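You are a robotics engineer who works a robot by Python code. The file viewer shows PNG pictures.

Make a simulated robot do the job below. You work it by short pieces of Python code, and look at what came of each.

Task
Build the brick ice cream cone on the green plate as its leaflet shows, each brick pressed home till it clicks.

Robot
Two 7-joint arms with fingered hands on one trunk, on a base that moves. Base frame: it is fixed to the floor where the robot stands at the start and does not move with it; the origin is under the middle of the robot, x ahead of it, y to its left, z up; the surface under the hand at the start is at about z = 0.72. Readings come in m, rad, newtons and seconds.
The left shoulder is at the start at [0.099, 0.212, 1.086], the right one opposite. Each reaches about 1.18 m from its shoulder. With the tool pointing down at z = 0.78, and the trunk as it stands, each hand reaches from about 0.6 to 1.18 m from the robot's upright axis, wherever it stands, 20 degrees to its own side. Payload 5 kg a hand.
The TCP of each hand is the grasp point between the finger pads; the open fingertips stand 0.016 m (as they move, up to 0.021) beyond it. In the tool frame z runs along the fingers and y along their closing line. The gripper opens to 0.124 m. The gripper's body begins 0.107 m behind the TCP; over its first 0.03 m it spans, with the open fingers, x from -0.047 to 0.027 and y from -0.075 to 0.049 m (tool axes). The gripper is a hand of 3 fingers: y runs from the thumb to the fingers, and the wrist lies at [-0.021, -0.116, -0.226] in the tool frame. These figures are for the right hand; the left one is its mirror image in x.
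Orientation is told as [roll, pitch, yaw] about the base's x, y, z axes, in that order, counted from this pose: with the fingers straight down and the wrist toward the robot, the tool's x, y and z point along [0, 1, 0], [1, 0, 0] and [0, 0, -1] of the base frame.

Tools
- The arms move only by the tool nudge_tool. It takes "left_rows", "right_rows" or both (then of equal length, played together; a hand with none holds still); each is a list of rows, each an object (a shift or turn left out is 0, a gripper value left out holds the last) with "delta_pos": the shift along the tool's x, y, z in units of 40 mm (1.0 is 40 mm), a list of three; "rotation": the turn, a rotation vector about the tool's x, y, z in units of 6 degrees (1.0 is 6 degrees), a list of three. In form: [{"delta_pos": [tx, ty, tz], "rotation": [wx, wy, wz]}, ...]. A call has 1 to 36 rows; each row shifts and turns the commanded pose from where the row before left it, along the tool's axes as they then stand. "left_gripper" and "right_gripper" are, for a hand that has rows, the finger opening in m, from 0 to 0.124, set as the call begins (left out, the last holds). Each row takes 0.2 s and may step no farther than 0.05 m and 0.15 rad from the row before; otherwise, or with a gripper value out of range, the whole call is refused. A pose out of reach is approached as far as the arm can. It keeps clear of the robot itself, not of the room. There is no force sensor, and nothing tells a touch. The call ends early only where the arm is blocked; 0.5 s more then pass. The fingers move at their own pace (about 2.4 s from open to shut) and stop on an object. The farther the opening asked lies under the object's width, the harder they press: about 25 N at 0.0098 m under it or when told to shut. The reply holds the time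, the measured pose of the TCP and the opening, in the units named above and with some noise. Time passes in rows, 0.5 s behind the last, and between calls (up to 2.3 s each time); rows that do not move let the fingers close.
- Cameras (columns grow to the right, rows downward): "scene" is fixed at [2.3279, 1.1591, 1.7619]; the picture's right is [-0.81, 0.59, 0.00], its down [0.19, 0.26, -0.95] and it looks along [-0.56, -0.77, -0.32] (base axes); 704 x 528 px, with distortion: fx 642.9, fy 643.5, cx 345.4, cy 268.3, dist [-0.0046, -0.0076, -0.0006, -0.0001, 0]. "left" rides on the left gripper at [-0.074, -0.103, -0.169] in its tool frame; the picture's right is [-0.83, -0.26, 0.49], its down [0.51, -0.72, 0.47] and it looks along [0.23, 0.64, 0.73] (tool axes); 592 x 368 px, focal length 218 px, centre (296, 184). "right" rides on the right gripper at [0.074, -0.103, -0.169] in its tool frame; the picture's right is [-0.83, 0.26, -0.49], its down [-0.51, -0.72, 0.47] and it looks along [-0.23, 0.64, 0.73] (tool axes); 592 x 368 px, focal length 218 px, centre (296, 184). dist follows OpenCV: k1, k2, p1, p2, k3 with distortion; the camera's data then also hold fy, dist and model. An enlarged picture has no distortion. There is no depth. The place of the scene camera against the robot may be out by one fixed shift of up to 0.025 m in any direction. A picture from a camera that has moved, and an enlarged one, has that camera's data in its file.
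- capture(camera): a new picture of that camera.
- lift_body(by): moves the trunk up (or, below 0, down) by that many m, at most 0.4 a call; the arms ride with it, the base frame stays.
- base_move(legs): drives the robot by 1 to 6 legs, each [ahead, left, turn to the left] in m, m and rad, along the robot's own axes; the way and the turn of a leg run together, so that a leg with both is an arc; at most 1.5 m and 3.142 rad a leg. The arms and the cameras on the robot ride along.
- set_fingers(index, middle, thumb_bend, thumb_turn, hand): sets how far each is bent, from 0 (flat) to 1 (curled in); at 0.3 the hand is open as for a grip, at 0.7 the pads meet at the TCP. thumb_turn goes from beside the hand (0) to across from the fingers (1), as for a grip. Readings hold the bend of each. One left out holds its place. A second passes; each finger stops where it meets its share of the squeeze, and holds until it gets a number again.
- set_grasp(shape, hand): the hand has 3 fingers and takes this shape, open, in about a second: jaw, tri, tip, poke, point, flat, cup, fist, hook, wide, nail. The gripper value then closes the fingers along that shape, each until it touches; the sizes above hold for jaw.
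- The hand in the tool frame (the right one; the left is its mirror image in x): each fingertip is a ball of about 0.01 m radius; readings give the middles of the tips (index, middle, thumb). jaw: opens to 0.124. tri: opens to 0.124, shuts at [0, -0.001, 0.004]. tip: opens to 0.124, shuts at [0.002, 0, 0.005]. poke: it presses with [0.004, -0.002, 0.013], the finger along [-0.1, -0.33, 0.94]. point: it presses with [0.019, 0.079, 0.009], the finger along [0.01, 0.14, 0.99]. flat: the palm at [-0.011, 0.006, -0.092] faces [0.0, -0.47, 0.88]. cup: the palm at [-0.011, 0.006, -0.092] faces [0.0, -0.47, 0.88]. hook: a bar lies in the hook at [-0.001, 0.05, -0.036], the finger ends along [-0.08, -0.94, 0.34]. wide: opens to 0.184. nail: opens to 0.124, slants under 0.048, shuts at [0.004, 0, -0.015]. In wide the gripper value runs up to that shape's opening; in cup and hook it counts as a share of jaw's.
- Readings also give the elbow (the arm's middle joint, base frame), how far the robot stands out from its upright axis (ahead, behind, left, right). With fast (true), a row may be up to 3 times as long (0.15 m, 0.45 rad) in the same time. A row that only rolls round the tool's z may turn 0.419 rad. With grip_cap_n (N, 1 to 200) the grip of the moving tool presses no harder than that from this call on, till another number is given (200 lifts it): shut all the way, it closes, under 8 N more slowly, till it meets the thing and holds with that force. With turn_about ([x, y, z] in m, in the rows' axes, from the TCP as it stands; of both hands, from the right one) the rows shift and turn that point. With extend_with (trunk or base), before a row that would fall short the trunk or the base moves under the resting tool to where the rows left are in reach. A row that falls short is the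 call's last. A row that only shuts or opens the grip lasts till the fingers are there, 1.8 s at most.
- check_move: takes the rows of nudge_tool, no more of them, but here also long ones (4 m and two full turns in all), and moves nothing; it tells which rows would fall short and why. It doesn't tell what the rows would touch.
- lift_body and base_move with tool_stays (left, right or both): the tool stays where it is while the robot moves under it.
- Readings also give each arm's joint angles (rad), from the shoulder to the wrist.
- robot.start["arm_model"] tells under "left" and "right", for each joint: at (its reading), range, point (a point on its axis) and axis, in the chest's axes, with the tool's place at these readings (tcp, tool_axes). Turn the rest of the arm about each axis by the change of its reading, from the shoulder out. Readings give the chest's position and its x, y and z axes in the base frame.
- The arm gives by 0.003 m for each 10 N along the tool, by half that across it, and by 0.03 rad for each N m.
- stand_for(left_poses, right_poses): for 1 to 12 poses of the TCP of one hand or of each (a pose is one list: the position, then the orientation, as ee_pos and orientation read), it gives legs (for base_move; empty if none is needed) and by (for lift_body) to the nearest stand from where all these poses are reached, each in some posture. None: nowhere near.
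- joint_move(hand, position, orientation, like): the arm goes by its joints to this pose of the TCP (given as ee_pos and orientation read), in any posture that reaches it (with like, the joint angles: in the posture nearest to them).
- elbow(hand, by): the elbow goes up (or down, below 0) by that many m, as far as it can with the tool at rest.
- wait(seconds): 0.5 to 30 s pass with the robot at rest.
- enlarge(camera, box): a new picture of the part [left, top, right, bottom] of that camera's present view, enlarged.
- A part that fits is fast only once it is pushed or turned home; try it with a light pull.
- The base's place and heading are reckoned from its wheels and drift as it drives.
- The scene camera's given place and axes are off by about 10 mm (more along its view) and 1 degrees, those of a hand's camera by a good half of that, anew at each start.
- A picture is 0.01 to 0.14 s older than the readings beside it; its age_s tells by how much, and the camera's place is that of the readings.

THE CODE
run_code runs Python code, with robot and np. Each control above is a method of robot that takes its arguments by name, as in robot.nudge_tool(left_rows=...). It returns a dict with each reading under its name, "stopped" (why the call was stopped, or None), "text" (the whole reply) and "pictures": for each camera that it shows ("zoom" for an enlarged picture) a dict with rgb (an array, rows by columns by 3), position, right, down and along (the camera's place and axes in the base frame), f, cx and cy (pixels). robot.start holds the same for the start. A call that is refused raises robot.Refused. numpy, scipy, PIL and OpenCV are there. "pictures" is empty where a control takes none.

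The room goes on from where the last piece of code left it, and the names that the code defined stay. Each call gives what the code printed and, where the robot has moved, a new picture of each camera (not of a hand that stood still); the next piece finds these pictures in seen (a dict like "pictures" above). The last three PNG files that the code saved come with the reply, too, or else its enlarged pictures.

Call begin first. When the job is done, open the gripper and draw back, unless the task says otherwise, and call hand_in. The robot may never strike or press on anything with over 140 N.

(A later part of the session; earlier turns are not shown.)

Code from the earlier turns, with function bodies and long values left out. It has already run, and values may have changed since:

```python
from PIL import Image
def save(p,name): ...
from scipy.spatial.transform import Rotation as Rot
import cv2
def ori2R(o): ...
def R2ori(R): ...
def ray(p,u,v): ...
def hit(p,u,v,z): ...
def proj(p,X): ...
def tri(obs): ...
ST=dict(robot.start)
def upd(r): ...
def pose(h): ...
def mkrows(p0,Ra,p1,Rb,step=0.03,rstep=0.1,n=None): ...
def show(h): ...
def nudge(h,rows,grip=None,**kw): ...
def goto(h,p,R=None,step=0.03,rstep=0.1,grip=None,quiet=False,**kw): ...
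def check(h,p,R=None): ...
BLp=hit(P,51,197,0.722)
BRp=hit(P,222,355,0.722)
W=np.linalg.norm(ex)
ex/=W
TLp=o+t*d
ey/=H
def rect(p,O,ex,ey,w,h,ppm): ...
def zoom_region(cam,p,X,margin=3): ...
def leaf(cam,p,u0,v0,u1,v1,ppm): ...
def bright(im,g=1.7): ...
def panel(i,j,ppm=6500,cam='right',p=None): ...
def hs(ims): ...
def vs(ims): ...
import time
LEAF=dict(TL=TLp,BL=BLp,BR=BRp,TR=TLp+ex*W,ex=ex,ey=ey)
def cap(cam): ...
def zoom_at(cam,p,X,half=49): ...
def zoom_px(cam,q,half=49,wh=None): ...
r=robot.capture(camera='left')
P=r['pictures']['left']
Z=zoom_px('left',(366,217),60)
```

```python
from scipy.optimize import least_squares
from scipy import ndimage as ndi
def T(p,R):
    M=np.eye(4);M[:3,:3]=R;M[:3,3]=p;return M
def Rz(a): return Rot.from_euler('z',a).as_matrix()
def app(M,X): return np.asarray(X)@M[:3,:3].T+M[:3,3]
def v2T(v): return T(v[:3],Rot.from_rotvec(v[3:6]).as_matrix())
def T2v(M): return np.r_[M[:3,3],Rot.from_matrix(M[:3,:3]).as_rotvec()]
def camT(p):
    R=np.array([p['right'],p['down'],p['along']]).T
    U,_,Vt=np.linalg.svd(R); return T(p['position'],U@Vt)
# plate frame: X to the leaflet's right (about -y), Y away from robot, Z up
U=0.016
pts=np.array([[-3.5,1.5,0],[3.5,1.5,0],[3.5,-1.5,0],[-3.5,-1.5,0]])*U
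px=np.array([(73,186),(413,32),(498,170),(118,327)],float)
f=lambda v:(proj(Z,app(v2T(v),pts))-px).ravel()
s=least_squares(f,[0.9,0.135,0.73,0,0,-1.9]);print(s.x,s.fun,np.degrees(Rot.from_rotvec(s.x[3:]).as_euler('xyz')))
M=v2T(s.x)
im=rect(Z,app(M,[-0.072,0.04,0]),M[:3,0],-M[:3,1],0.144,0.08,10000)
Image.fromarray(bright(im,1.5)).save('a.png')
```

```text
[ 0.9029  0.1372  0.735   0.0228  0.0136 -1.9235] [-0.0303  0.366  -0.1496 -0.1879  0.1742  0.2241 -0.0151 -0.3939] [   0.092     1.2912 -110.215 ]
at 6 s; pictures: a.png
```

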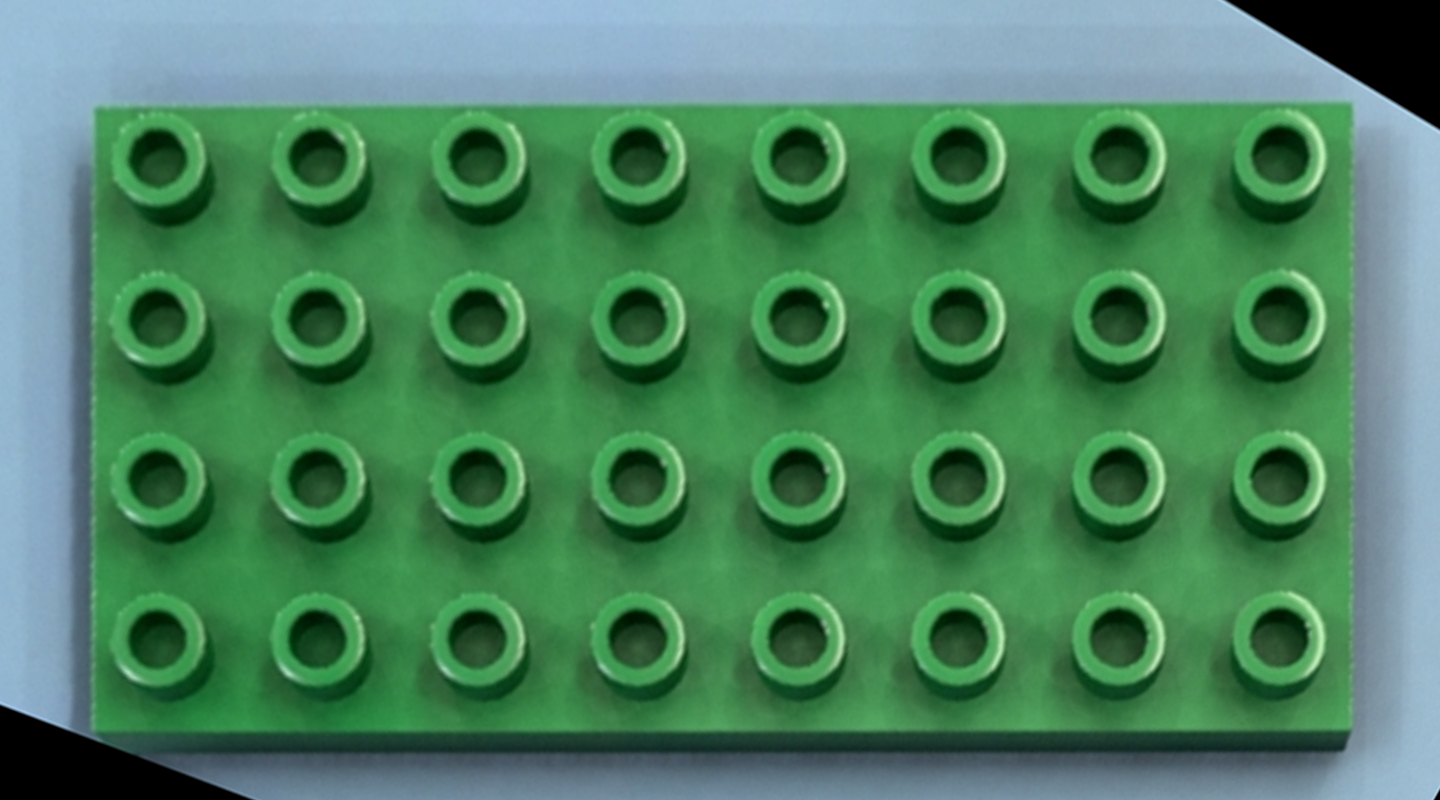

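```python
G=dict(U=0.016,ro=0.0047,ri=0.003,hs=0.004,hp=0.0064,hb=0.0192,gap=0.0002,lip=0.0035)
PARTS={'green':(8,4,'plate'),'tanA':(2,2,'brick'),'tanB':(2,2,'brick'),'tan24':(4,2,'brick'),'orange':(6,2,'plate'),
 'pink23':(3,2,'brick'),'brown23':(3,2,'brick'),'pinkS':(2,2,'slope'),'brownS':(2,2,'slope'),'white22':(2,2,'brick'),
 'white24':(4,2,'brick'),'whiteP':(2,2,'plate'),'red':(1,1,'round')}
# part frame: origin bottom centre, Z up; slopes fall toward +X
def prism(c,r,z0,z1,n=12):
    a=np.arange(n)*2*np.pi/n
    N=np.vstack([np.c_[np.cos(a),np.sin(a),0*a],[0,0,1],[0,0,-1]])
    d=np.r_[r+N[:n,:2]@np.array(c),z1,-z0]; return N,d
def model(name,g=None,ds=0.002,nr=16):
    g=g or G; nx,ny,kind=PARTS[name];U=g['U'];h=g['hp'] if kind=='plate' else g['hb']
    a=nx*U/2-g['gap'];b=ny*U/2-g['gap']
    studs=[((i-(nx-1)/2)*U,(j-(ny-1)/2)*U) for i in range(nx) for j in range(ny) if kind!='slope' or i==0]
    Pn=[];Tn=[];K=[];bodies=[]
    def seg(p,q,n,k=2):
        p=np.array(p,float);q=np.array(q,float);t=(np.arange(n)+0.5)/n
        Pn.append(p+t[:,None]*(q-p));Tn.append(np.tile((q-p)/np.linalg.norm(q-p),(n,1)));K.append(np.full(n,k))
    def ring(c,r,z,k,n):
        t=(np.arange(n)+0.3)*2*np.pi/n
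        Pn.append(np.c_[c[0]+r*np.cos(t),c[1]+r*np.sin(t),np.full(n,z)]);Tn.append(np.c_[-np.sin(t),np.cos(t),0*t]);K.append(np.full(n,k))
    for c in studs:
        ring(c,g['ri'],h+g['hs'],0,nr);ring(c,g['ro'],h+g['hs'],1,nr);bodies.append(prism(c,g['ro']*0.95,h,h+g['hs']-0.0002))
    e=0.0003; nX=int(nx*0.016/ds);nY=int(ny*0.016/ds);nZ=2 if kind=='plate' else int(0.0192/ds)
    if kind=='round':
        ring((0,0),a,h,2,32);ring((0,0),a,0,3,32);bodies.append(prism((0,0),a-e,e,h-e,24))
    else:
        N=[[1,0,0],[-1,0,0],[0,1,0],[0,-1,0],[0,0,1],[0,0,-1]];d=[a-e,a-e,b-e,b-e,h-e,-e]
        for s in(1,-1):
            seg([-a,s*b,0],[a,s*b,0],nX,3);seg([s*a,-b,0],[s*a,b,0],nY,3);seg([-a,s*b,0],[-a,s*b,h],nZ,4)
        seg([-a,-b,h],[-a,b,h],nY)
        if kind=='slope':
            l=g['lip']
            for s in(1,-1):
                seg([-a,s*b,h],[0,s*b,h],nX//2);seg([0,s*b,h],[a,s*b,l],nX*3//4);seg([a,s*b,0],[a,s*b,l],1,4)
            seg([0,-b,h],[0,b,h],nY);seg([a,-b,l],[a,b,l],nY)
            n=np.array([h-l,0,a]);n/=np.linalg.norm(n);N.append(n);d.append(n[2]*h-e)
        else:
            seg([a,-b,h],[a,b,h],nY)
            for s in(1,-1): seg([-a,s*b,h],[a,s*b,h],nX);seg([a,s*b,0],[a,s*b,h],nZ,4)
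        bodies.append((np.array(N,float),np.array(d)))
    return dict(P=np.vstack(Pn),T=np.vstack(Tn),K=np.concatenate(K),bodies=bodies,studs=np.array(studs),h=h,a=a,b=b)
def occluded(X,c,bodies):
    D=c-X;occ=np.zeros(len(X),bool)
    for N,d in bodies:
        num=d-X@N.T;den=D@N.T
        with np.errstate(divide='ignore',invalid='ignore'): t=num/den
        tin=np.where(den<0,t,-np.inf).max(1);tout=np.where(den>0,t,np.inf).min(1)
        par=((den==0)&(num<0)).any(1)
        occ|=(np.maximum(tin,0)<np.minimum(tout,1))&~par
    return occ
MODELS={}
def getm(n):
    if n not in MODELS: MODELS[n]=model(n)
    return MODELS[n]
def projC(p,C,X):
    Y=(X-C[:3,3])@C[:3,:3]
    return np.c_[p['cx']+p['f']*Y[:,0]/Y[:,2],p['cy']+p.get('fy',p['f'])*Y[:,1]/Y[:,2]]
def visible(name,M,C,others=(),m=None):
    m=m or getm(name);c=C[:3,3]
    vis=~occluded(m['P'],app(np.linalg.inv(M),c),m['bodies'])
    X=app(M,m['P'])
    for n2,M2 in others:
        Mi=np.linalg.inv(M2);vis&=~occluded(app(Mi,X),app(Mi,c),getm(n2)['bodies'])
    return vis
def prep(p):
    if 'pre' not in p:
        im=np.sqrt(np.asarray(p['rgb']).astype(np.float32)+8)*16
        p['pre']=cv2.GaussianBlur(im,(0,0),0.8)
    return p['pre']
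def samp(im,q):
    q=q.astype(np.float32);return cv2.remap(im,q[...,0],q[...,1],cv2.INTER_LINEAR,borderMode=cv2.BORDER_REPLICATE)
def match(p,C,X,Tg,K,rad,thr=1.5):
    im=prep(p);q=projC(p,C,X);t=projC(p,C,X+Tg*1e-4)-q;t/=np.linalg.norm(t,axis=1)[:,None]+1e-12
    n=np.c_[t[:,1],-t[:,0]]
    s=np.arange(-rad-1,rad+1.01,0.5)
    pr=sum(samp(im,q[:,None]+s[None,:,None]*n[:,None]+o*t[:,None]) for o in(-1,0,1))/3
    g=(pr[:,2:]-pr[:,:-2]);s=s[1:-1];mag=np.linalg.norm(g,axis=2)/np.sqrt(3)
    pk=np.zeros_like(mag,bool);pk[:,1:-1]=(mag[:,1:-1]>=mag[:,2:])&(mag[:,1:-1]>mag[:,:-2])
    sc=mag*pk*np.exp(-0.5*(s/(0.7*rad))**2)
    i=np.clip(sc.argmax(1),1,len(s)-2);r=np.arange(len(q))
    a,b,c=mag[r,i-1],mag[r,i],mag[r,i+1]
    off=s[i]+0.5*np.clip(0.5*(a-c)/np.minimum(a-2*b+c,-1e-6),-1,1)
    h,w=im.shape[:2]
    ok=(sc[r,i]>0)&(b>thr)&(q[:,0]>rad+2)&(q[:,0]<w-rad-3)&(q[:,1]>rad+2)&(q[:,1]<h-rad-3)
    if 'mask' in p: ok&=samp(p['mask'].astype(np.float32),q[:,None])[:,0]<0.01
    return q+off[:,None]*n,n,ok,np.sqrt(np.minimum(b,12)/12)
KW=np.array([1,0.7,1,0.5,0.7])
def fitgen(views,fun,x0,rads=(6,4,3,2,2),prior=None,fs=0.6,verbose=False,kw=None):
    # views: list of pics; fun(x)-> (list of camera T, list per view of [(name,M,use)], g or None)
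    x=np.array(x0,float);kw=KW if kw is None else kw
    for rad in rads:
        Cs,objs,g=fun(x);data=[]
        for vi,p in enumerate(views):
            for oi,(name,M,use) in enumerate(objs[vi]):
                if not use: continue
                m=getm(name) if g is None else model(name,g)
                vis=visible(name,M,Cs[vi],[(a,b) for k,(a,b,_) in enumerate(objs[vi]) if k!=oi],m)&(kw[m['K']]>0)
                idx=np.where(vis)[0]
                if len(idx)==0: continue
                tq,n,ok,w=match(p,Cs[vi],app(M,m['P'][idx]),m['T'][idx]@M[:3,:3].T,m['K'][idx],rad)
                data.append((vi,oi,name,idx[ok],tq[ok],n[ok],w[ok]*kw[m['K'][idx[ok]]]))
        def raw(x):
            Cs,objs,g=fun(x);ms={};out=[]
            for vi,oi,name,idx,tq,n,w in data:
                if name not in ms: ms[name]=getm(name) if g is None else model(name,g)
                out.append(((projC(views[vi],Cs[vi],app(objs[vi][oi][1],ms[name]['P'][idx]))-tq)*n).sum(1))
            return np.concatenate(out)
        w0=np.concatenate([d[-1] for d in data]);sc=max(fs,rad/4)
        for it in range(3):
            r=raw(x);w=w0/np.sqrt(1+(r/sc)**2)
            def res(x):
                r=raw(x)*w
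                return r if prior is None else np.r_[r,prior(x)]
            r0=res(x);J=np.array([(res(x+1e-6*e)-r0)/1e-6 for e in np.eye(len(x))]).T
            x=x-np.linalg.lstsq(J,r0,rcond=None)[0]
        r=raw(x)
        if verbose: print(rad,len(r),np.median(abs(r)))
    cov=np.linalg.pinv(J.T@J)
    return x,dict(n=len(r),med=float(np.median(abs(r))),inl=float((abs(r)<0.8).mean()),sd=np.sqrt(np.diag(cov))*0.5,data=data,r=r)
def overlay(p,C,objs,scale=2,g=1.2,col=(255,255,0)):
    im=cv2.resize(bright(np.asarray(p['rgb']),g),None,fx=scale,fy=scale,interpolation=cv2.INTER_CUBIC)
    for oi,o in enumerate(objs):
        name,M=o[:2];m=getm(name);vis=visible(name,M,C,[(b[0],b[1]) for k,b in enumerate(objs) if k!=oi])
        for q in projC(p,C,app(M,m['P'][vis])):
            if abs(q).max()<5000: cv2.circle(im,(int(round((q[0]+0.5)*scale-0.5)),int(round((q[1]+0.5)*scale-0.5))),1,col,-1)
    return im
M0=M@T([0,0,-0.0104],np.eye(3));C=camT(Z)
def fun(x):
    g=dict(G,ro=x[6],ri=x[7],hs=x[8],hp=x[9],gap=x[10]);return [C],[[('green',M0@v2T(x[:6]),True)]],g
x,info=fitgen([Z],fun,np.r_[np.zeros(6),G['ro'],G['ri'],G['hs'],G['hp'],G['gap']],verbose=True)
print(x*1000,info['sd']*1000,info['inl'])
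Image.fromarray(overlay(Z,C,[('green',M0@v2T(x[:6]))])).save('a.png')
```

```text
6 1276 0.23802640339333953
4 1277 0.12161883750273905
3 1280 0.11182636949081043
2 1280 0.1140398143032399
2 1280 0.11464695938163638
[-0.0974 -0.0694  0.6338  4.9125 -9.3401 -2.1186  4.7109  2.872   4.4022
  6.082   0.3651] [0.0106 0.0338 0.13   0.9001 0.8056 0.3528 0.0114 0.0068 0.0378 0.1146
 0.0165] 0.9828125
at 6 s; pictures: a.png
```

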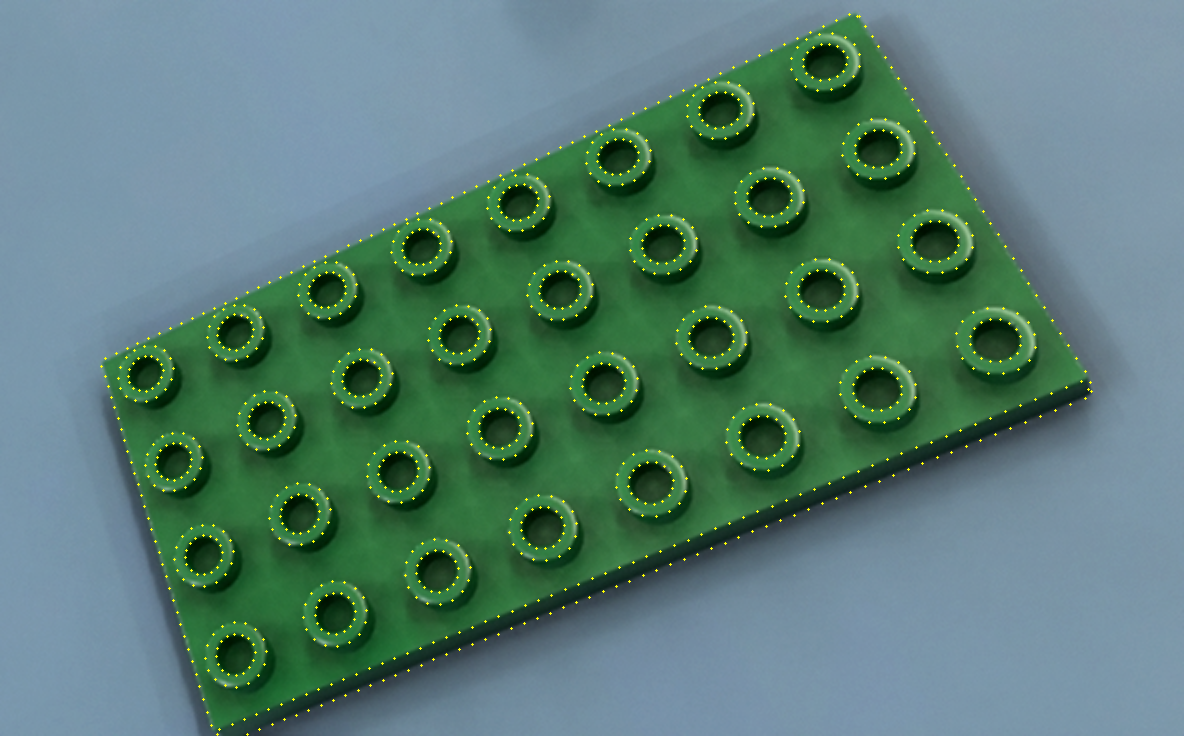

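```python
G.update(ro=0.0047,ri=0.0029,hs=0.0044,hp=0.0064,gap=0.0003);MODELS.clear()
GREEN=M0@v2T(x[:6])
for i in range(8):
    r=upd(robot.wait(seconds=0.5));p=cap('left')
    print(np.array(r['left_ee_pos']),r['left_orientation'],p['position'],p['along'],p['right'],r['left_joint angles'],r['chest position'],r['robot x, y, heading'])
```

```text
[0.8794 0.2024 0.8602] [-0.001, -0.001, -0.279] [0.7596 0.1583 1.0311] [ 0.6808  0.0451 -0.731 ] [-0.481  -0.7252 -0.4927] [1.634, 0.653, -0.709, 1.655, 0.869, -1.449, 0.367] [0.0829, -0.0012, 1.0972] [-0.0016, 0.0004, 0.001]
[0.8795 0.2024 0.8602] [-0.001, -0.001, -0.279] [0.7597 0.1583 1.0311] [ 0.6808  0.0452 -0.7311] [-0.4809 -0.7253 -0.4927] [1.634, 0.653, -0.709, 1.655, 0.869, -1.449, 0.367] [0.083, -0.0012, 1.0972] [-0.0016, 0.0004, 0.001]
[0.8795 0.2024 0.8602] [-0.001, -0.001, -0.279] [0.7597 0.1583 1.0311] [ 0.6808  0.0452 -0.7311] [-0.4809 -0.7253 -0.4926] [1.634, 0.653, -0.709, 1.655, 0.869, -1.449, 0.367] [0.083, -0.0012, 1.0972] [-0.0016, 0.0004, 0.001]
[0.8795 0.2024 0.8602] [-0.001, -0.001, -0.279] [0.7597 0.1583 1.0311] [ 0.6808  0.0452 -0.7311] [-0.4809 -0.7253 -0.4926] [1.634, 0.653, -0.709, 1.655, 0.869, -1.449, 0.367] [0.083, -0.0012, 1.0972] [-0.0016, 0.0004, 0.001]
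[0.8795 0.2024 0.8602] [-0.001, -0.001, -0.279] [0.7597 0.1583 1.0311] [ 0.6808  0.0451 -0.7311] [-0.4809 -0.7253 -0.4926] [1.634, 0.653, -0.709, 1.655, 0.869, -1.449, 0.367] [0.083, -0.0012, 1.0972] [-0.0016, 0.0004, 0.001]
[0.8795 0.2024 0.8602] [-0.001, -0.001, -0.279] [0.7597 0.1583 1.0311] [ 0.6808  0.0451 -0.7311] [-0.4809 -0.7253 -0.4926] [1.634, 0.653, -0.709, 1.655, 0.869, -1.449, 0.367] [0.083, -0.0012, 1.0972] [-0.0016, 0.0004, 0.001]
[0.8795 0.2024 0.8602] [-0.001, -0.001, -0.279] [0.7597 0.1583 1.0311] [ 0.6808  0.0452 -0.7311] [-0.4809 -0.7253 -0.4926] [1.634, 0.653, -0.709, 1.655, 0.869, -1.449, 0.367] [0.083, -0.0012, 1.0972] [-0.0016, 0.0004, 0.001]
[0.8795 0.2024 0.8602] [-0.001, -0.001, -0.279] [0.7597 0.1583 1.0311] [ 0.6808  0.0452 -0.7311] [-0.4809 -0.7253 -0.4926] [1.634, 0.653, -0.709, 1.655, 0.869, -1.449, 0.367] [0.083, -0.0012, 1.0972] [-0.0016, 0.0004, 0.001]
at 10 s; pictures: scene
```

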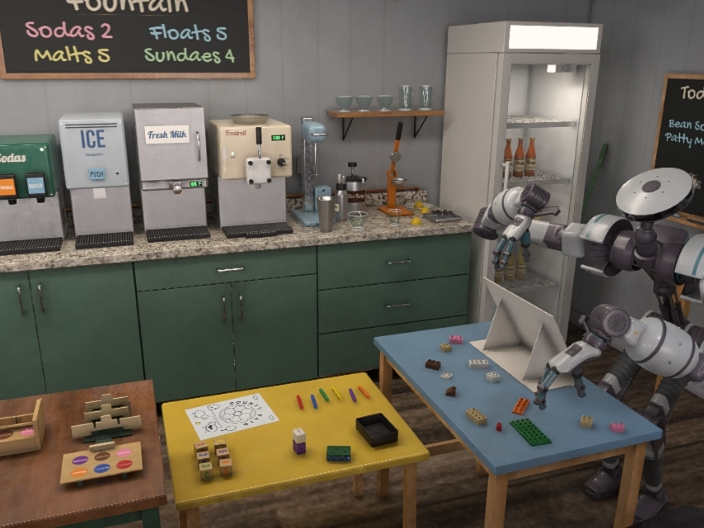

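```python
def settle(s=1.0): return upd(robot.wait(seconds=s))
def toolT(h): return T(*pose(h))
def ypr(yaw,roll=0,pitch=0):
    return Rz(np.radians(yaw))@ori2R([np.radians(roll),np.radians(pitch),0])
def zoom_obj(cam,p,objs,margin=1.15,minhalf=49):
    X=np.vstack([app(o[1],getm(o[0])['P']) for o in objs]);q=projC(p,CC(cam,p),X)
    c=(q.max(0)+q.min(0))/2;e=(q.max(0)-q.min(0))/2*margin+3
    return zoom_px(cam,c,min(296,max(minhalf,e[0],e[1]*592/368)))
DC={'left':np.eye(4),'right':np.eye(4),'scene':np.eye(4)}
def CC(cam,p): return camT(p)@DC[cam]
CAL=[]
def calview(h,objs):
    settle(1.0);p=cap(h);z=zoom_obj(h,p,objs);z['tool']=toolT(h);z['full']=p;z['q']=ST[h+'_joint angles'];return z
poses=[([0.88,0.20,0.86],-16,0,0),([0.90,0.16,0.80],-20,0,0),([0.88,0.17,0.80],5,0,0),([0.90,0.17,0.80],-50,0,0),([0.92,0.17,0.81],-75,0,0),
 ([0.92,0.16,0.82],-30,0,-20),([0.88,0.17,0.82],-30,0,18),([0.90,0.19,0.82],-30,-20,0),([0.90,0.16,0.82],-30,15,0),([0.84,0.24,0.82],-20,0,0),([0.95,0.20,0.93],-20,0,0),([0.90,0.16,0.80],-20,0,0)]
for p_,y_,r_,pt_ in poses:
    t=check('left',p_,ypr(y_,r_,pt_))
    if 'every row' not in t: print('skip',p_,t);continue
    goto('left',p_,ypr(y_,r_,pt_));CAL.append(calview('left',[('green',GREEN)]));print(ST['left_elbow'])
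Image.fromarray(vs([hs([cv2.resize(np.asarray(z['rgb']),(444,276)) for z in CAL[i:i+3]]) for i in range(0,len(CAL)-2,3)])).save('a.png')
```

```text
left pos [0.8807 0.1975 0.8604] ori [ -0.1  -0.1 -16. ] open 0.1237 t 10.6 stop None
[0.445, 0.4828, 0.8958]
left pos [0.8983 0.1613 0.8012] ori [ -0.1   0.4 -19.9] open 0.1237 t 12.8 stop None
[0.4557, 0.4534, 0.8714]
left pos [0.8802 0.1718 0.8002] ori [-0.2 -0.4  4.9] open 0.1237 t 15.1 stop None
[0.4494, 0.4436, 0.8548]
left pos [0.8994 0.1669 0.8001] ori [ -0.2  -0.2 -50.2] open 0.1237 t 18.6 stop None
[0.4627, 0.4527, 0.887]
left pos [0.9213 0.171  0.8102] ori [  0.2   0.  -75.1] open 0.1237 t 21.1 stop None
[0.5015, 0.4129, 0.9215]
left pos [0.9187 0.161  0.8199] ori [  0.1 -20.1 -30. ] open 0.1237 t 24.3 stop None
[0.4093, 0.4762, 0.8302]
left pos [0.8799 0.1691 0.8202] ori [ -0.1  18.4 -30.1] open 0.1237 t 27.1 stop None
[0.4989, 0.4169, 0.9192]
left pos [0.8998 0.1898 0.8203] ori [-20.1  -0.2 -29.7] open 0.1237 t 29.6 stop None
[0.4492, 0.4512, 0.8667]
left pos [0.9007 0.1601 0.8192] ori [ 15.2   0.1 -30.1] open 0.1237 t 32.3 stop None
[0.4616, 0.4486, 0.8825]
left pos [0.8396 0.2396 0.8215] ori [  0.1  -0.5 -20.1] open 0.1238 t 34.6 stop None
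[0.3928, 0.5206, 0.8661]
left pos [0.9496 0.1998 0.9298] ori [ -0.5   0.4 -20.2] open 0.1238 t 37.2 stop None
[0.5022, 0.4315, 0.9442]
left pos [0.9016 0.16   0.7984] ori [ -0.1   0.1 -19.6] open 0.1238 t 39.7 stop None
[0.4557, 0.4455, 0.8648]
at 41 s; pictures: scene, left, a.png
```

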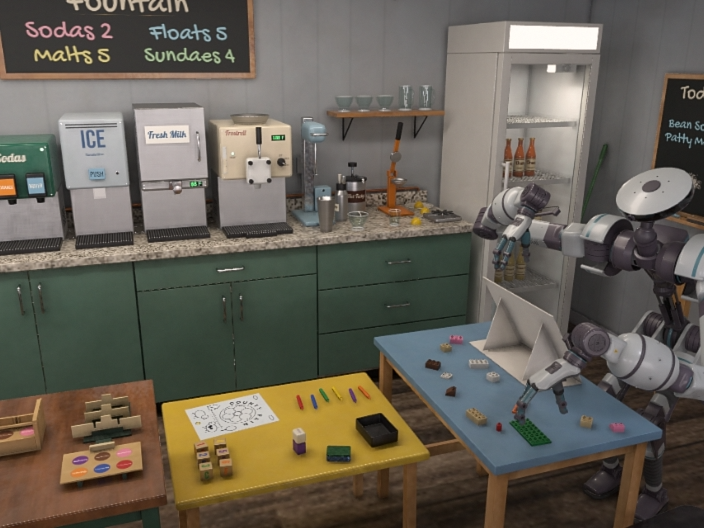

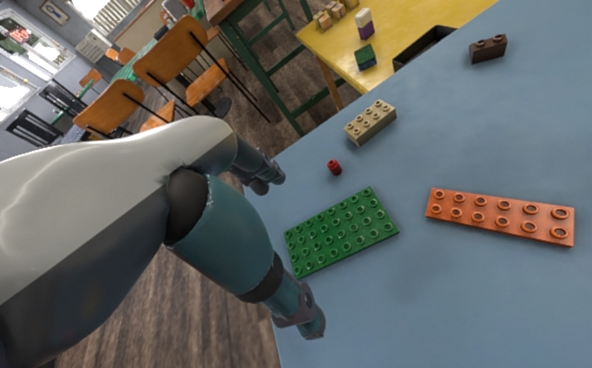

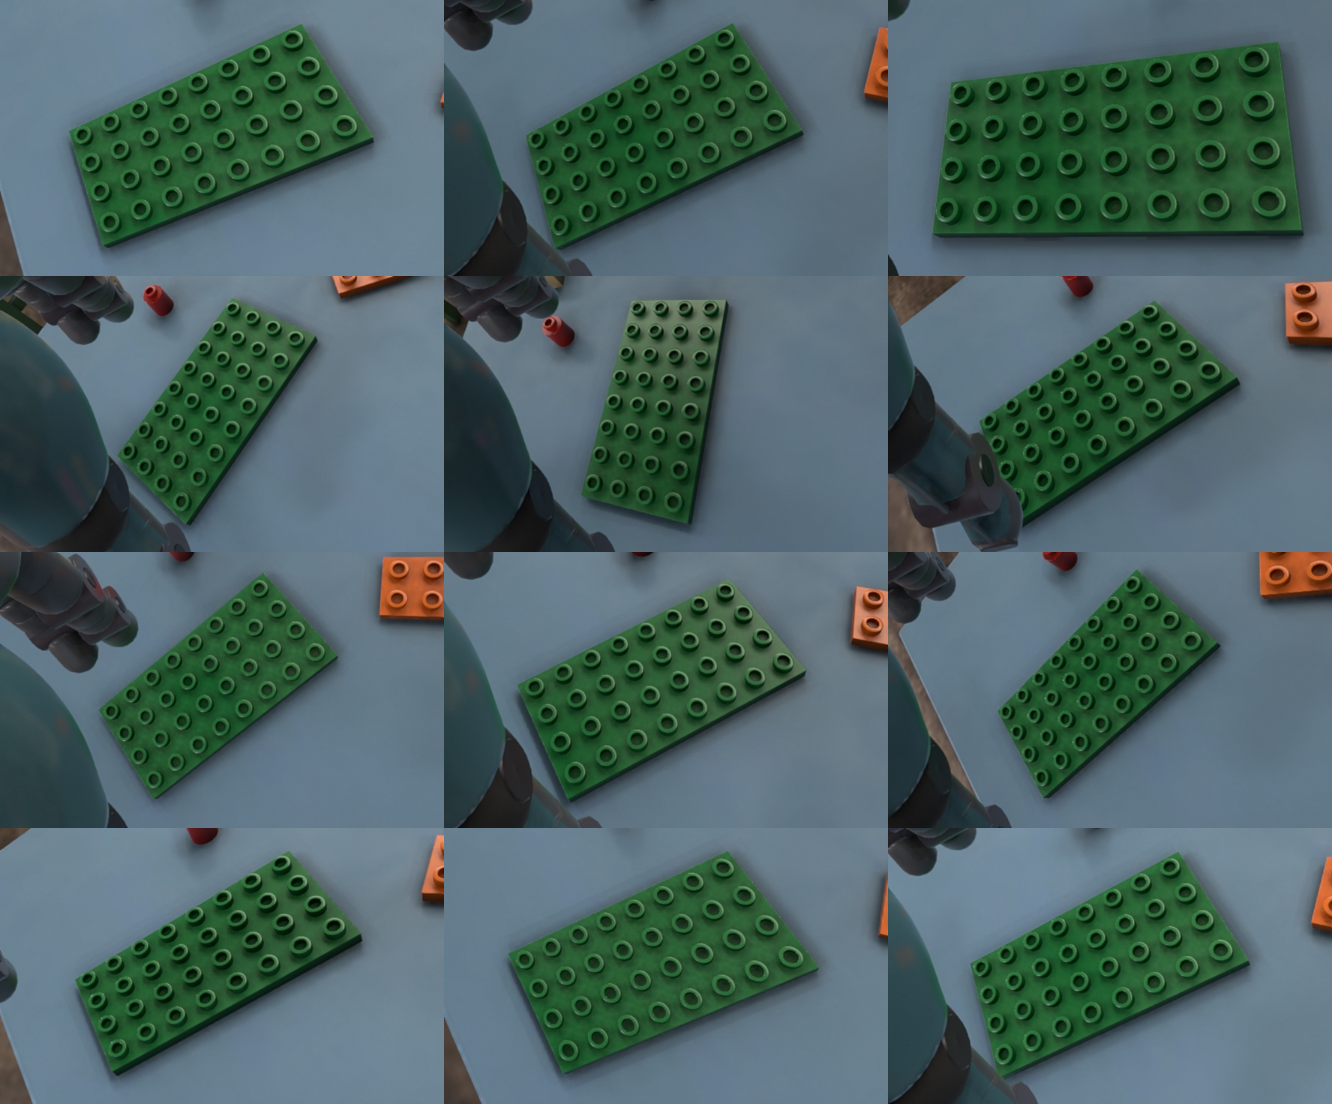

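```python
def edge_score(p,C,X,Tg,w,blur=1.5):
    key='gm%g'%blur
    if key not in p:
        im=cv2.GaussianBlur(prep(p),(0,0),blur)
        gx=cv2.Sobel(im,cv2.CV_32F,1,0)/8;gy=cv2.Sobel(im,cv2.CV_32F,0,1)/8
        p[key]=np.dstack([(gx*gx).mean(2),(gx*gy).mean(2),(gy*gy).mean(2)])
    q=projC(p,C,X);t=projC(p,C,X+Tg*1e-4)-q;t/=np.linalg.norm(t,axis=1)[:,None]+1e-12
    return q,np.c_[t[:,1]**2,-2*t[:,0]*t[:,1],t[:,0]**2],p[key]
def coarse(p,C,name,M,rng=40,yaws=(0,),others=(),step=2,blur=1.5):
    m=getm(name);best=(-1,None)
    sh=np.array([(a,b) for a in np.arange(-rng,rng+1,step) for b in np.arange(-rng,rng+1,step)],float)
    for y in yaws:
        M1=M@T([0,0,0],Rz(np.radians(y)));vis=visible(name,M1,C,others);w=KW[m['K'][vis]]
        q,nn,S_=edge_score(p,C,app(M1,m['P'][vis]),m['T'][vis]@M1[:3,:3].T,w,blur)
        v=samp(S_,q[None]+sh[:,None]);gn=np.maximum((v*nn[None]).sum(2),0);gt=np.maximum(v[...,0]+v[...,2]-gn,0)
        sc=((np.sqrt(np.minimum(gn,25))-np.sqrt(np.minimum(gt,25)))*w).sum(1)/w.sum();i=sc.argmax()
        if sc[i]>best[0]:
            c=app(M1,[0,0,m['h']]);qc=projC(p,C,c[None])[0]+sh[i]
            d=C[:3,:3]@np.array([(qc[0]-p['cx'])/p['f'],(qc[1]-p['cy'])/p['f'],1]);c2=C[:3,3]+d*(c[2]-C[2,3])/d[2]
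            M2=M1.copy();M2[:3,3]+=c2-c;best=(sc[i],M2)
    return best[1],best[0]
def fit6(p,C,name,M,others=(),rads=(6,4,3,2,2)):
    x,info=fitgen([p],lambda x:([C],[[(name,M@v2T(x),True)]+[(a,b,False) for a,b in others]],None),np.zeros(6),rads)
    return M@v2T(x),info
def desc(M): return str((M[:3,3]*1000).round(2))+' '+str(np.degrees(Rot.from_matrix(M[:3,:3]).as_euler('xyz')).round(2))
for z in CAL:
    C=camT(z);M1,sc=coarse(z,C,'green',GREEN,30,(-1,0,1));M2,info=fit6(z,C,'green',M1);z['M']=M2
    print(desc(M2),round(sc,2),info['n'],round(info['med'],3),round(info['inl'],2))
corn=np.array([[sx*0.06,sy*0.03,0.01] for sx in(1,-1) for sy in(1,-1)])
def he(x):
    D=v2T(x[:6]);Mg=v2T(x[6:12]);s=x[12];out=[]
    for z in CAL:
        C=camT(z);Y=app(np.linalg.inv(C)@z['M'],corn)*s
        out.append((app(C@D,Y)-app(Mg,corn*s)).ravel())
    return np.concatenate(out)*1000
s=least_squares(he,np.r_[np.zeros(6),T2v(GREEN),1]);print(s.x,desc(v2T(s.x[:6])),desc(v2T(s.x[6:12])));print(s.fun.reshape(len(CAL),4,3).mean(1).round(2),s.fun.std())
```

```text
[904.87 137.2  723.85] [   0.31    0.73 -110.31] 3.45 1284 0.164 0.97
[904.1  137.44 725.02] [   0.36    0.8  -110.19] 3.57 1281 0.167 0.98
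[901.16 135.51 723.88] [  -0.09    0.66 -110.38] 3.5 1315 0.15 0.99
[906.82 136.88 724.75] [   0.69    0.39 -110.3 ] 2.94 1259 0.22 0.97
[909.72 134.43 725.28] [   0.78    0.2  -110.17] 2.39 1314 0.257 0.91
[904.57 137.61 722.92] [   0.34    0.39 -110.03] 2.72 1203 0.227 0.92
[905.73 136.16 725.9 ] [   0.29    0.72 -110.6 ] 3.18 1277 0.127 1.0
[905.64 137.96 721.91] [   0.2     0.75 -110.18] 2.99 1311 0.177 0.91
[905.02 134.69 726.25] [   0.61    0.63 -110.42] 3.18 1302 0.241 0.94
[905.66 137.58 725.06] [   0.36    0.62 -110.21] 3.04 1244 0.247 0.91
[904.91 136.63 723.83] [  -0.14    0.89 -110.28] 3.39 1286 0.145 0.99
[903.35 137.36 724.15] [   0.26    0.74 -110.24] 3.51 1283 0.184 0.97
[ 0.0027 -0.0034  0.0046  0.0005  0.014   0.0059  0.9044  0.1303  0.7211
  0.0041  0.0063 -1.9357  0.9964] [ 2.73 -3.39  4.63] [0.03 0.8  0.34] [904.44 130.32 721.1 ] [  -0.14    0.34 -110.91]
[[ 0.49  0.06 -0.53]
 [ 0.3   0.52  0.41]
 [-0.05 -0.51 -0.63]
 [-0.52  0.4  -0.  ]
 [-0.07 -0.13  0.53]
 [ 0.59  0.7  -0.06]
 [-0.85 -0.55  0.2 ]
 [-0.04 -0.01 -0.39]
 [ 0.29 -1.13  0.37]
 [ 0.59  0.25  0.2 ]
 [-0.36 -0.08  0.35]
 [-0.36  0.49 -0.44]] 0.4613703086575047
at 41 s; pictures: none, as the robot has not moved
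```

```python
# collect matches per view then bundle with intrinsics
obs=[]
for z in CAL:
    M2,info=fit6(z,camT(z),'green',z['M'],rads=(2,2));vi,oi,name,idx,tq,n,w=info['data'][0]
    k=abs(info['r'])<0.8;obs.append((idx[k],tq[k],n[k],w[k]))
def projI(z,Y,I):
    xy=Y[:,:2]/Y[:,2:];r2=(xy**2).sum(1,keepdims=True)
    xy=xy*(1+I[0]+I[3]*r2)+I[1:3]
    return xy*z['f']+[z['cx'],z['cy']]
def res1(x,useI):
    I=x[:4]*useI;g=dict(G,ro=x[4],ri=x[5],hs=x[6],hp=x[7],gap=x[8]);m=model('green',g);out=[]
    for i,(z,(idx,tq,n,w)) in enumerate(zip(CAL,obs)):
        Y=app(np.linalg.inv(camT(z))@z['M']@v2T(x[9+6*i:15+6*i]),m['P'][idx]);out.append(((projI(z,Y,I)-tq)*n).sum(1)*w)
    return np.concatenate(out)
for useI in ([0,0,0,0],[1,0,0,0],[1,1,1,0],[1,1,1,1]):
    s1=least_squares(res1,np.r_[np.zeros(4),G['ro'],G['ri'],G['hs'],G['hp'],G['gap'],np.zeros(6*len(CAL))],args=(np.array(useI),),x_scale=0.001,max_nfev=8)
    print(useI,s1.x[:4],s1.x[4:9]*1000,s1.fun.std())
    Ms=[z['M']@v2T(s1.x[9+6*i:15+6*i]) for i,z in enumerate(CAL)]
    def he(x):
        D=v2T(x[:6]);Mg=v2T(x[6:12]);s=x[12];out=[]
        for z,Mz in zip(CAL,Ms):
            C=camT(z);Y=app(np.linalg.inv(C)@Mz,corn)*s
            out.append((app(C@D,Y)-app(Mg,corn*s)).ravel())
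        return np.concatenate(out)*1000
    s=least_squares(he,np.r_[np.zeros(6),T2v(GREEN),1]);print('  ',s.x[12],desc(v2T(s.x[:6])),desc(v2T(s.x[6:12])),s.fun.std())
for z in CAL[:4]: print(z['box'],z['f'],z['cx'],z['cy'],z['rgb'].shape, z['f']/217.6, 592/(z['box'][2]-z['box'][0]),368/(z['box'][3]-z['box'][1]))
```

```text
[0, 0, 0, 0] [ 0.0136  0.0282 -0.0017 -0.0249] [4.7097 2.8295 4.4391 5.9523 0.3365] 0.18371935806270093
   0.9966599148878723 [ 2.75 -3.36  4.65] [0.03 0.8  0.34] [904.42 130.34 721.51] [  -0.09    0.34 -110.92] 0.46236958099912845
[1, 0, 0, 0] [-0.0012 -0.0284 -0.0424 -0.0262] [4.7096 2.8295 4.4331 5.9525 0.3373] 0.18360409352279258
   0.9967955925827163 [ 2.79 -3.42  4.92] [0.02 0.79 0.34] [904.43 130.35 721.54] [  -0.11    0.34 -110.9 ] 0.4627321714665316
[1, 1, 1, 0] [-0.0028  0.0015 -0.0001 -0.0247] [4.7094 2.8294 4.4299 5.9565 0.3378] 0.18330838974515087
   0.9979117649975529 [ 3.19 -3.55  5.16] [0.01 0.79 0.34] [904.46 130.31 721.44] [  -0.1     0.4  -110.87] 0.46184084095292693
[1, 1, 1, 1] [-0.0043  0.0004 -0.0009 -0.0026] [4.7095 2.8296 4.4271 5.9535 0.3358] 0.18302464674443208
   0.9987769050434908 [ 3.48 -3.61  5.32] [0.05 0.67 0.34] [904.49 130.31 721.37] [  -0.09    0.44 -110.84] 0.46875317019776735
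[293, 175, 439, 265] 882.4 12.2 38.0 (368, 592, 3) 4.055147058823529 4.054794520547945 4.088888888888889
[250, 175, 432, 289] 702.5 150.7 29.1 (368, 592, 3) 3.2284007352941178 3.2527472527472527 3.2280701754385963
[279, 179, 413, 262] 961.4 75.1 22.7 (368, 592, 3) 4.4181985294117645 4.417910447761194 4.433734939759036
[221, 163, 436, 296] 599.2 206.5 58.7 (368, 592, 3) 2.7536764705882355 2.7534883720930234 2.7669172932330826
at 41 s; pictures: none, as the robot has not moved
```

```python
DC['left']=v2T(np.array([0.00275,-0.00336,0.00465,0.0005,0.014,0.0059]))
GREEN=T([0.9044,0.1303,0.7212],Rz(np.radians(-110.9)))
G.update(ri=0.00283,hp=0.0062);MODELS.clear()
def toolT(h): return T(*pose(h))
settle(1.0)
CMD={'left':toolT('left'),'right':toolT('right')}
def nudge(h,rows,grip=None,**kw):
    r=None
    for i in range(0,len(rows),36):
        a={h+'_rows':rows[i:i+36]}
        if grip is not None and i==0: a[h+'_gripper']=float(grip)
        r=upd(robot.nudge_tool(**a,**kw))
        for row in rows[i:i+36]:
            CMD[h]=CMD[h]@T(np.array(row.get('delta_pos',[0,0,0]))*0.04,Rot.from_rotvec(np.array(row.get('rotation',[0,0,0]))*np.radians(6)).as_matrix())
        if r['stopped']:
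            print('STOPPED',r['stopped']);CMD[h]=toolT(h);break
    return r
def goto(h,p,R=None,step=0.03,rstep=0.1,grip=None,quiet=False,n=None,**kw):
    p0,Ra=CMD[h][:3,3],CMD[h][:3,:3]
    if R is None:R=Ra
    r=nudge(h,mkrows(p0,Ra,p,R,step,rstep,n),grip,**kw)
    if not quiet: show(h)
    return r
def sync(h):
    settle(1.0);e=np.linalg.inv(CMD[h])@toolT(h);CMD[h]=toolT(h);return T2v(e)
goto('right',[0.52,-0.30,1.09]);goto('right',[0.70,-0.33,1.09],ypr(0,0,10));print(sync('right'));print(ST['right_elbow'])
PR=cap('right');
Z=zoom_at('right',PR,[0.76,-0.27,0.73],120);save(Z,'a.png')
```

```text
right pos [ 0.5199 -0.2991  1.0887] ori [0. 0. 0.] open 0.1236 t 43.1 stop None
right pos [ 0.7013 -0.3291  1.0888] ori [-0.2 10.   0.2] open 0.1236 t 45.1 stop None
[ 0.0019  0.002   0.001  -0.0015 -0.0065 -0.003 ]
[0.367, -0.6095, 1.0847]
at 46 s; pictures: scene, right, a.png
```

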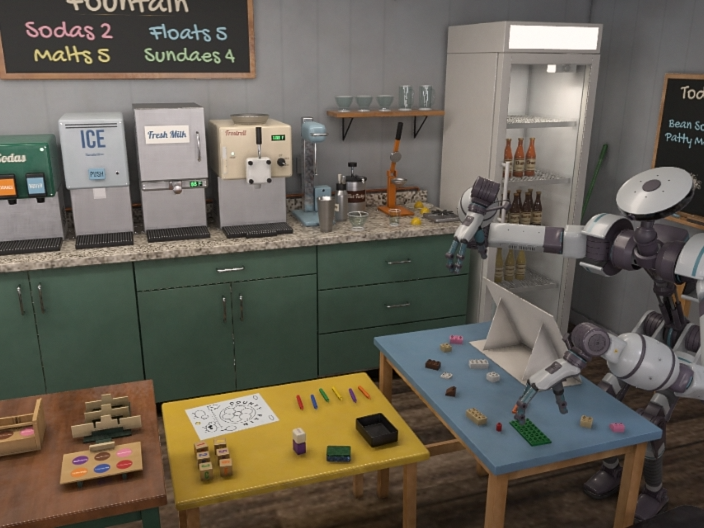

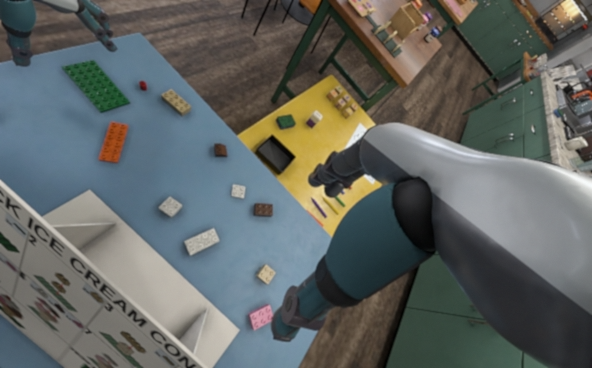

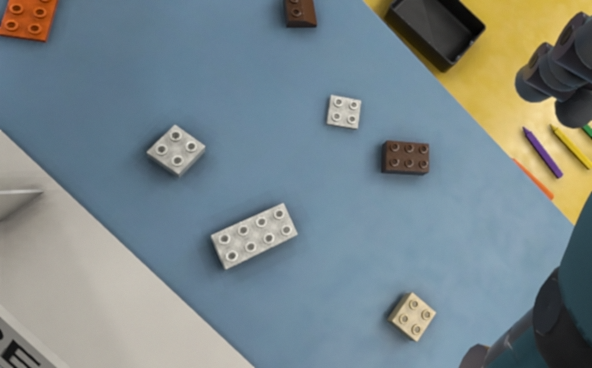

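```python
def projC(p,C,X):
    Y=(X-C[:3,3])@C[:3,:3]
    return np.c_[p['cx']-0.5+p['f']*Y[:,0]/Y[:,2],p['cy']-0.5+p.get('fy',p['f'])*Y[:,1]/Y[:,2]]
def hitC(p,C,u,v,z):
    d=C[:3,:3]@np.array([(u+0.5-p['cx'])/p['f'],(v+0.5-p['cy'])/p['f'],1]);return C[:3,3]+d*(z-C[2,3])/d[2]
ZT=0.7212
def fit3(ps,Cs,name,M,others=(),rads=(5,3,2,2),freez=False):
    def MM(x): return T(M[:3,3]+[x[0],x[1],x[3] if freez else 0],Rz(x[2])@M[:3,:3])
    x,info=fitgen(ps,lambda x:(Cs,[[(name,MM(x),True)]+[(a,b,False) for a,b in others] for _ in ps],None),np.zeros(4 if freez else 3),rads)
    return MM(x),info
def find(cam,p,name,uv):
    m=getm(name);c=hitC(p,CC(cam,p),*uv,ZT+m['h']);M=T([c[0],c[1],ZT],np.eye(3))
    z=zoom_obj(cam,p,[(name,M)],1.6);C=CC(cam,z);nx,ny,k=PARTS[name]
    yr=360 if k=='slope' else (1 if k=='round' else (90 if nx==ny else 180))
    M1,sc=coarse(z,C,name,M,24,np.arange(0,yr,4));M2,info=fit3([z],[C],name,M1,freez=False)
    print(name,desc(M2),round(sc,2),info['n'],round(info['med'],2),round(info['inl'],2))
    return M2,overlay(z,C,[(name,M2)],1)
OBJ={'green':GREEN};ims=[]
for name,uv in dict(white22=(170,206),white24=(202,241),whiteP=(238,191),brown23=(263,209),tanB=(266,273),pink23=(261,316),brownS=(220,150),tan24=(177,101),orange=(114,142)).items():
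    OBJ[name],im=find('right',PR,name,uv);ims.append(im)
def grid(ims,nc=3,size=(444,276)):
    ims=[cv2.resize(np.asarray(i).astype(np.uint8),size,interpolation=cv2.INTER_AREA) for i in ims]
    while len(ims)%nc: ims.append(np.zeros_like(ims[0]))
    return vs([hs(ims[i:i+nc]) for i in range(0,len(ims),nc)])
def sv(im,n='a.png'): Image.fromarray(np.asarray(im).astype(np.uint8)).save(n)
sv(grid(ims,3,(592,368)))
C=CC('right',PR)
print('leaflet foot',hitC(PR,C,89,190,ZT),hitC(PR,C,239,330,ZT))
print('table',hitC(PR,C,139,33,ZT),hitC(PR,C,331,238,ZT),hitC(PR,C,298,367,ZT))
```

```text
white22 [ 736.11 -165.24  721.2 ] [ 0.    0.   81.86] 3.34 251 0.22 0.86
white24 [ 700.93 -261.9   721.2 ] [  0.     0.   143.11] 3.72 426 0.36 0.72
whiteP [ 849.72 -274.35  721.2 ] [ 0.   0.  21.1] 3.47 225 0.31 0.8
brown23 [ 836.25 -354.47  721.2 ] [  0.     0.   115.57] 3.07 328 0.19 0.95
tanB [ 696.79 -429.27  721.2 ] [ 0.    0.   76.94] 2.88 250 0.24 0.89
pink23 [ 613.28 -456.83  721.2 ] [  0.    0.  133.7] 2.85 326 0.18 0.9
brownS [ 924.91 -180.04  721.2 ] [  0.   0. -52.] 2.96 192 0.5 0.74
tan24 [977.19 -21.83 721.2 ] [ 0.    0.   78.96] 3.18 419 0.29 0.84
orange [807.48  12.19 721.2 ] [ 0.    0.   24.72] 3.49 578 0.41 0.82
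leaflet foot [ 0.6965 -0.0214  0.7212] [ 0.574  -0.4262  0.7212]
table [1.1127 0.1736 0.7212] [ 0.867  -0.5811  0.7212] [ 0.5504 -0.5907  0.7212]
at 46 s; pictures: a.png
```

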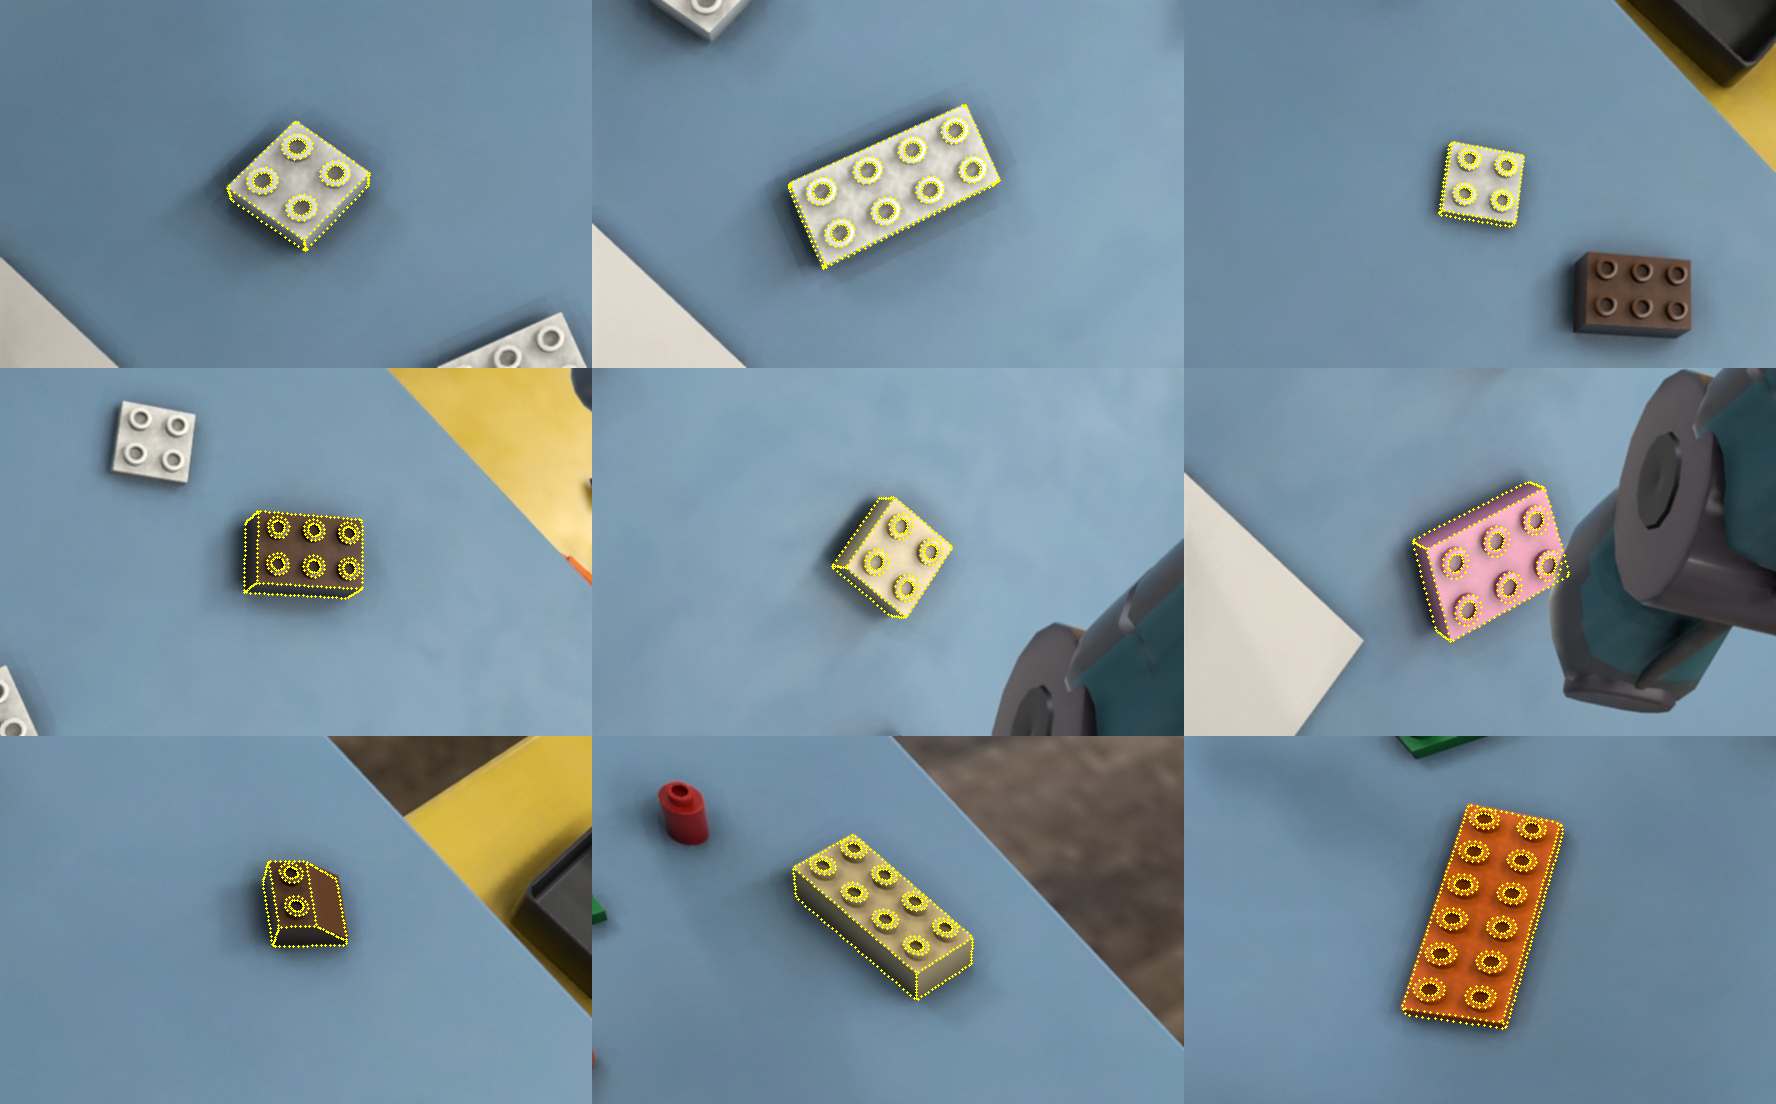

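```python
settle();PL=cap('left');ims=[]
for name,uv in dict(red=(334,165),tan24=(370,120),orange=(500,215),brownS=(488,44)).items():
    M_,im=find('left',PL,name,uv);ims.append(im);OBJ[name+'_L']=M_
goto('left',[0.74,0.30,0.88],ypr(-20));settle();PL=cap('left')
sv(grid(ims,2,(592,368)))
```

```text
red [964.58  67.79 721.2 ] [ 0.    0.   -1.72] 3.66 72 0.69 0.58
tan24 [974.48 -11.72 721.2 ] [ 0.    0.   79.34] 2.6 399 0.85 0.47
orange [807.7   20.15 721.2 ] [ 0.    0.   25.12] 2.12 563 0.35 0.8
brownS [ 914.39 -153.51  721.2 ] [  0.     0.   127.16] 2.38 105 1.01 0.43
left pos [0.7378 0.3008 0.8819] ori [  0.4  -0.1 -20.2] open 0.1238 t 49.2 stop None
at 50 s; pictures: scene, left, a.png
```

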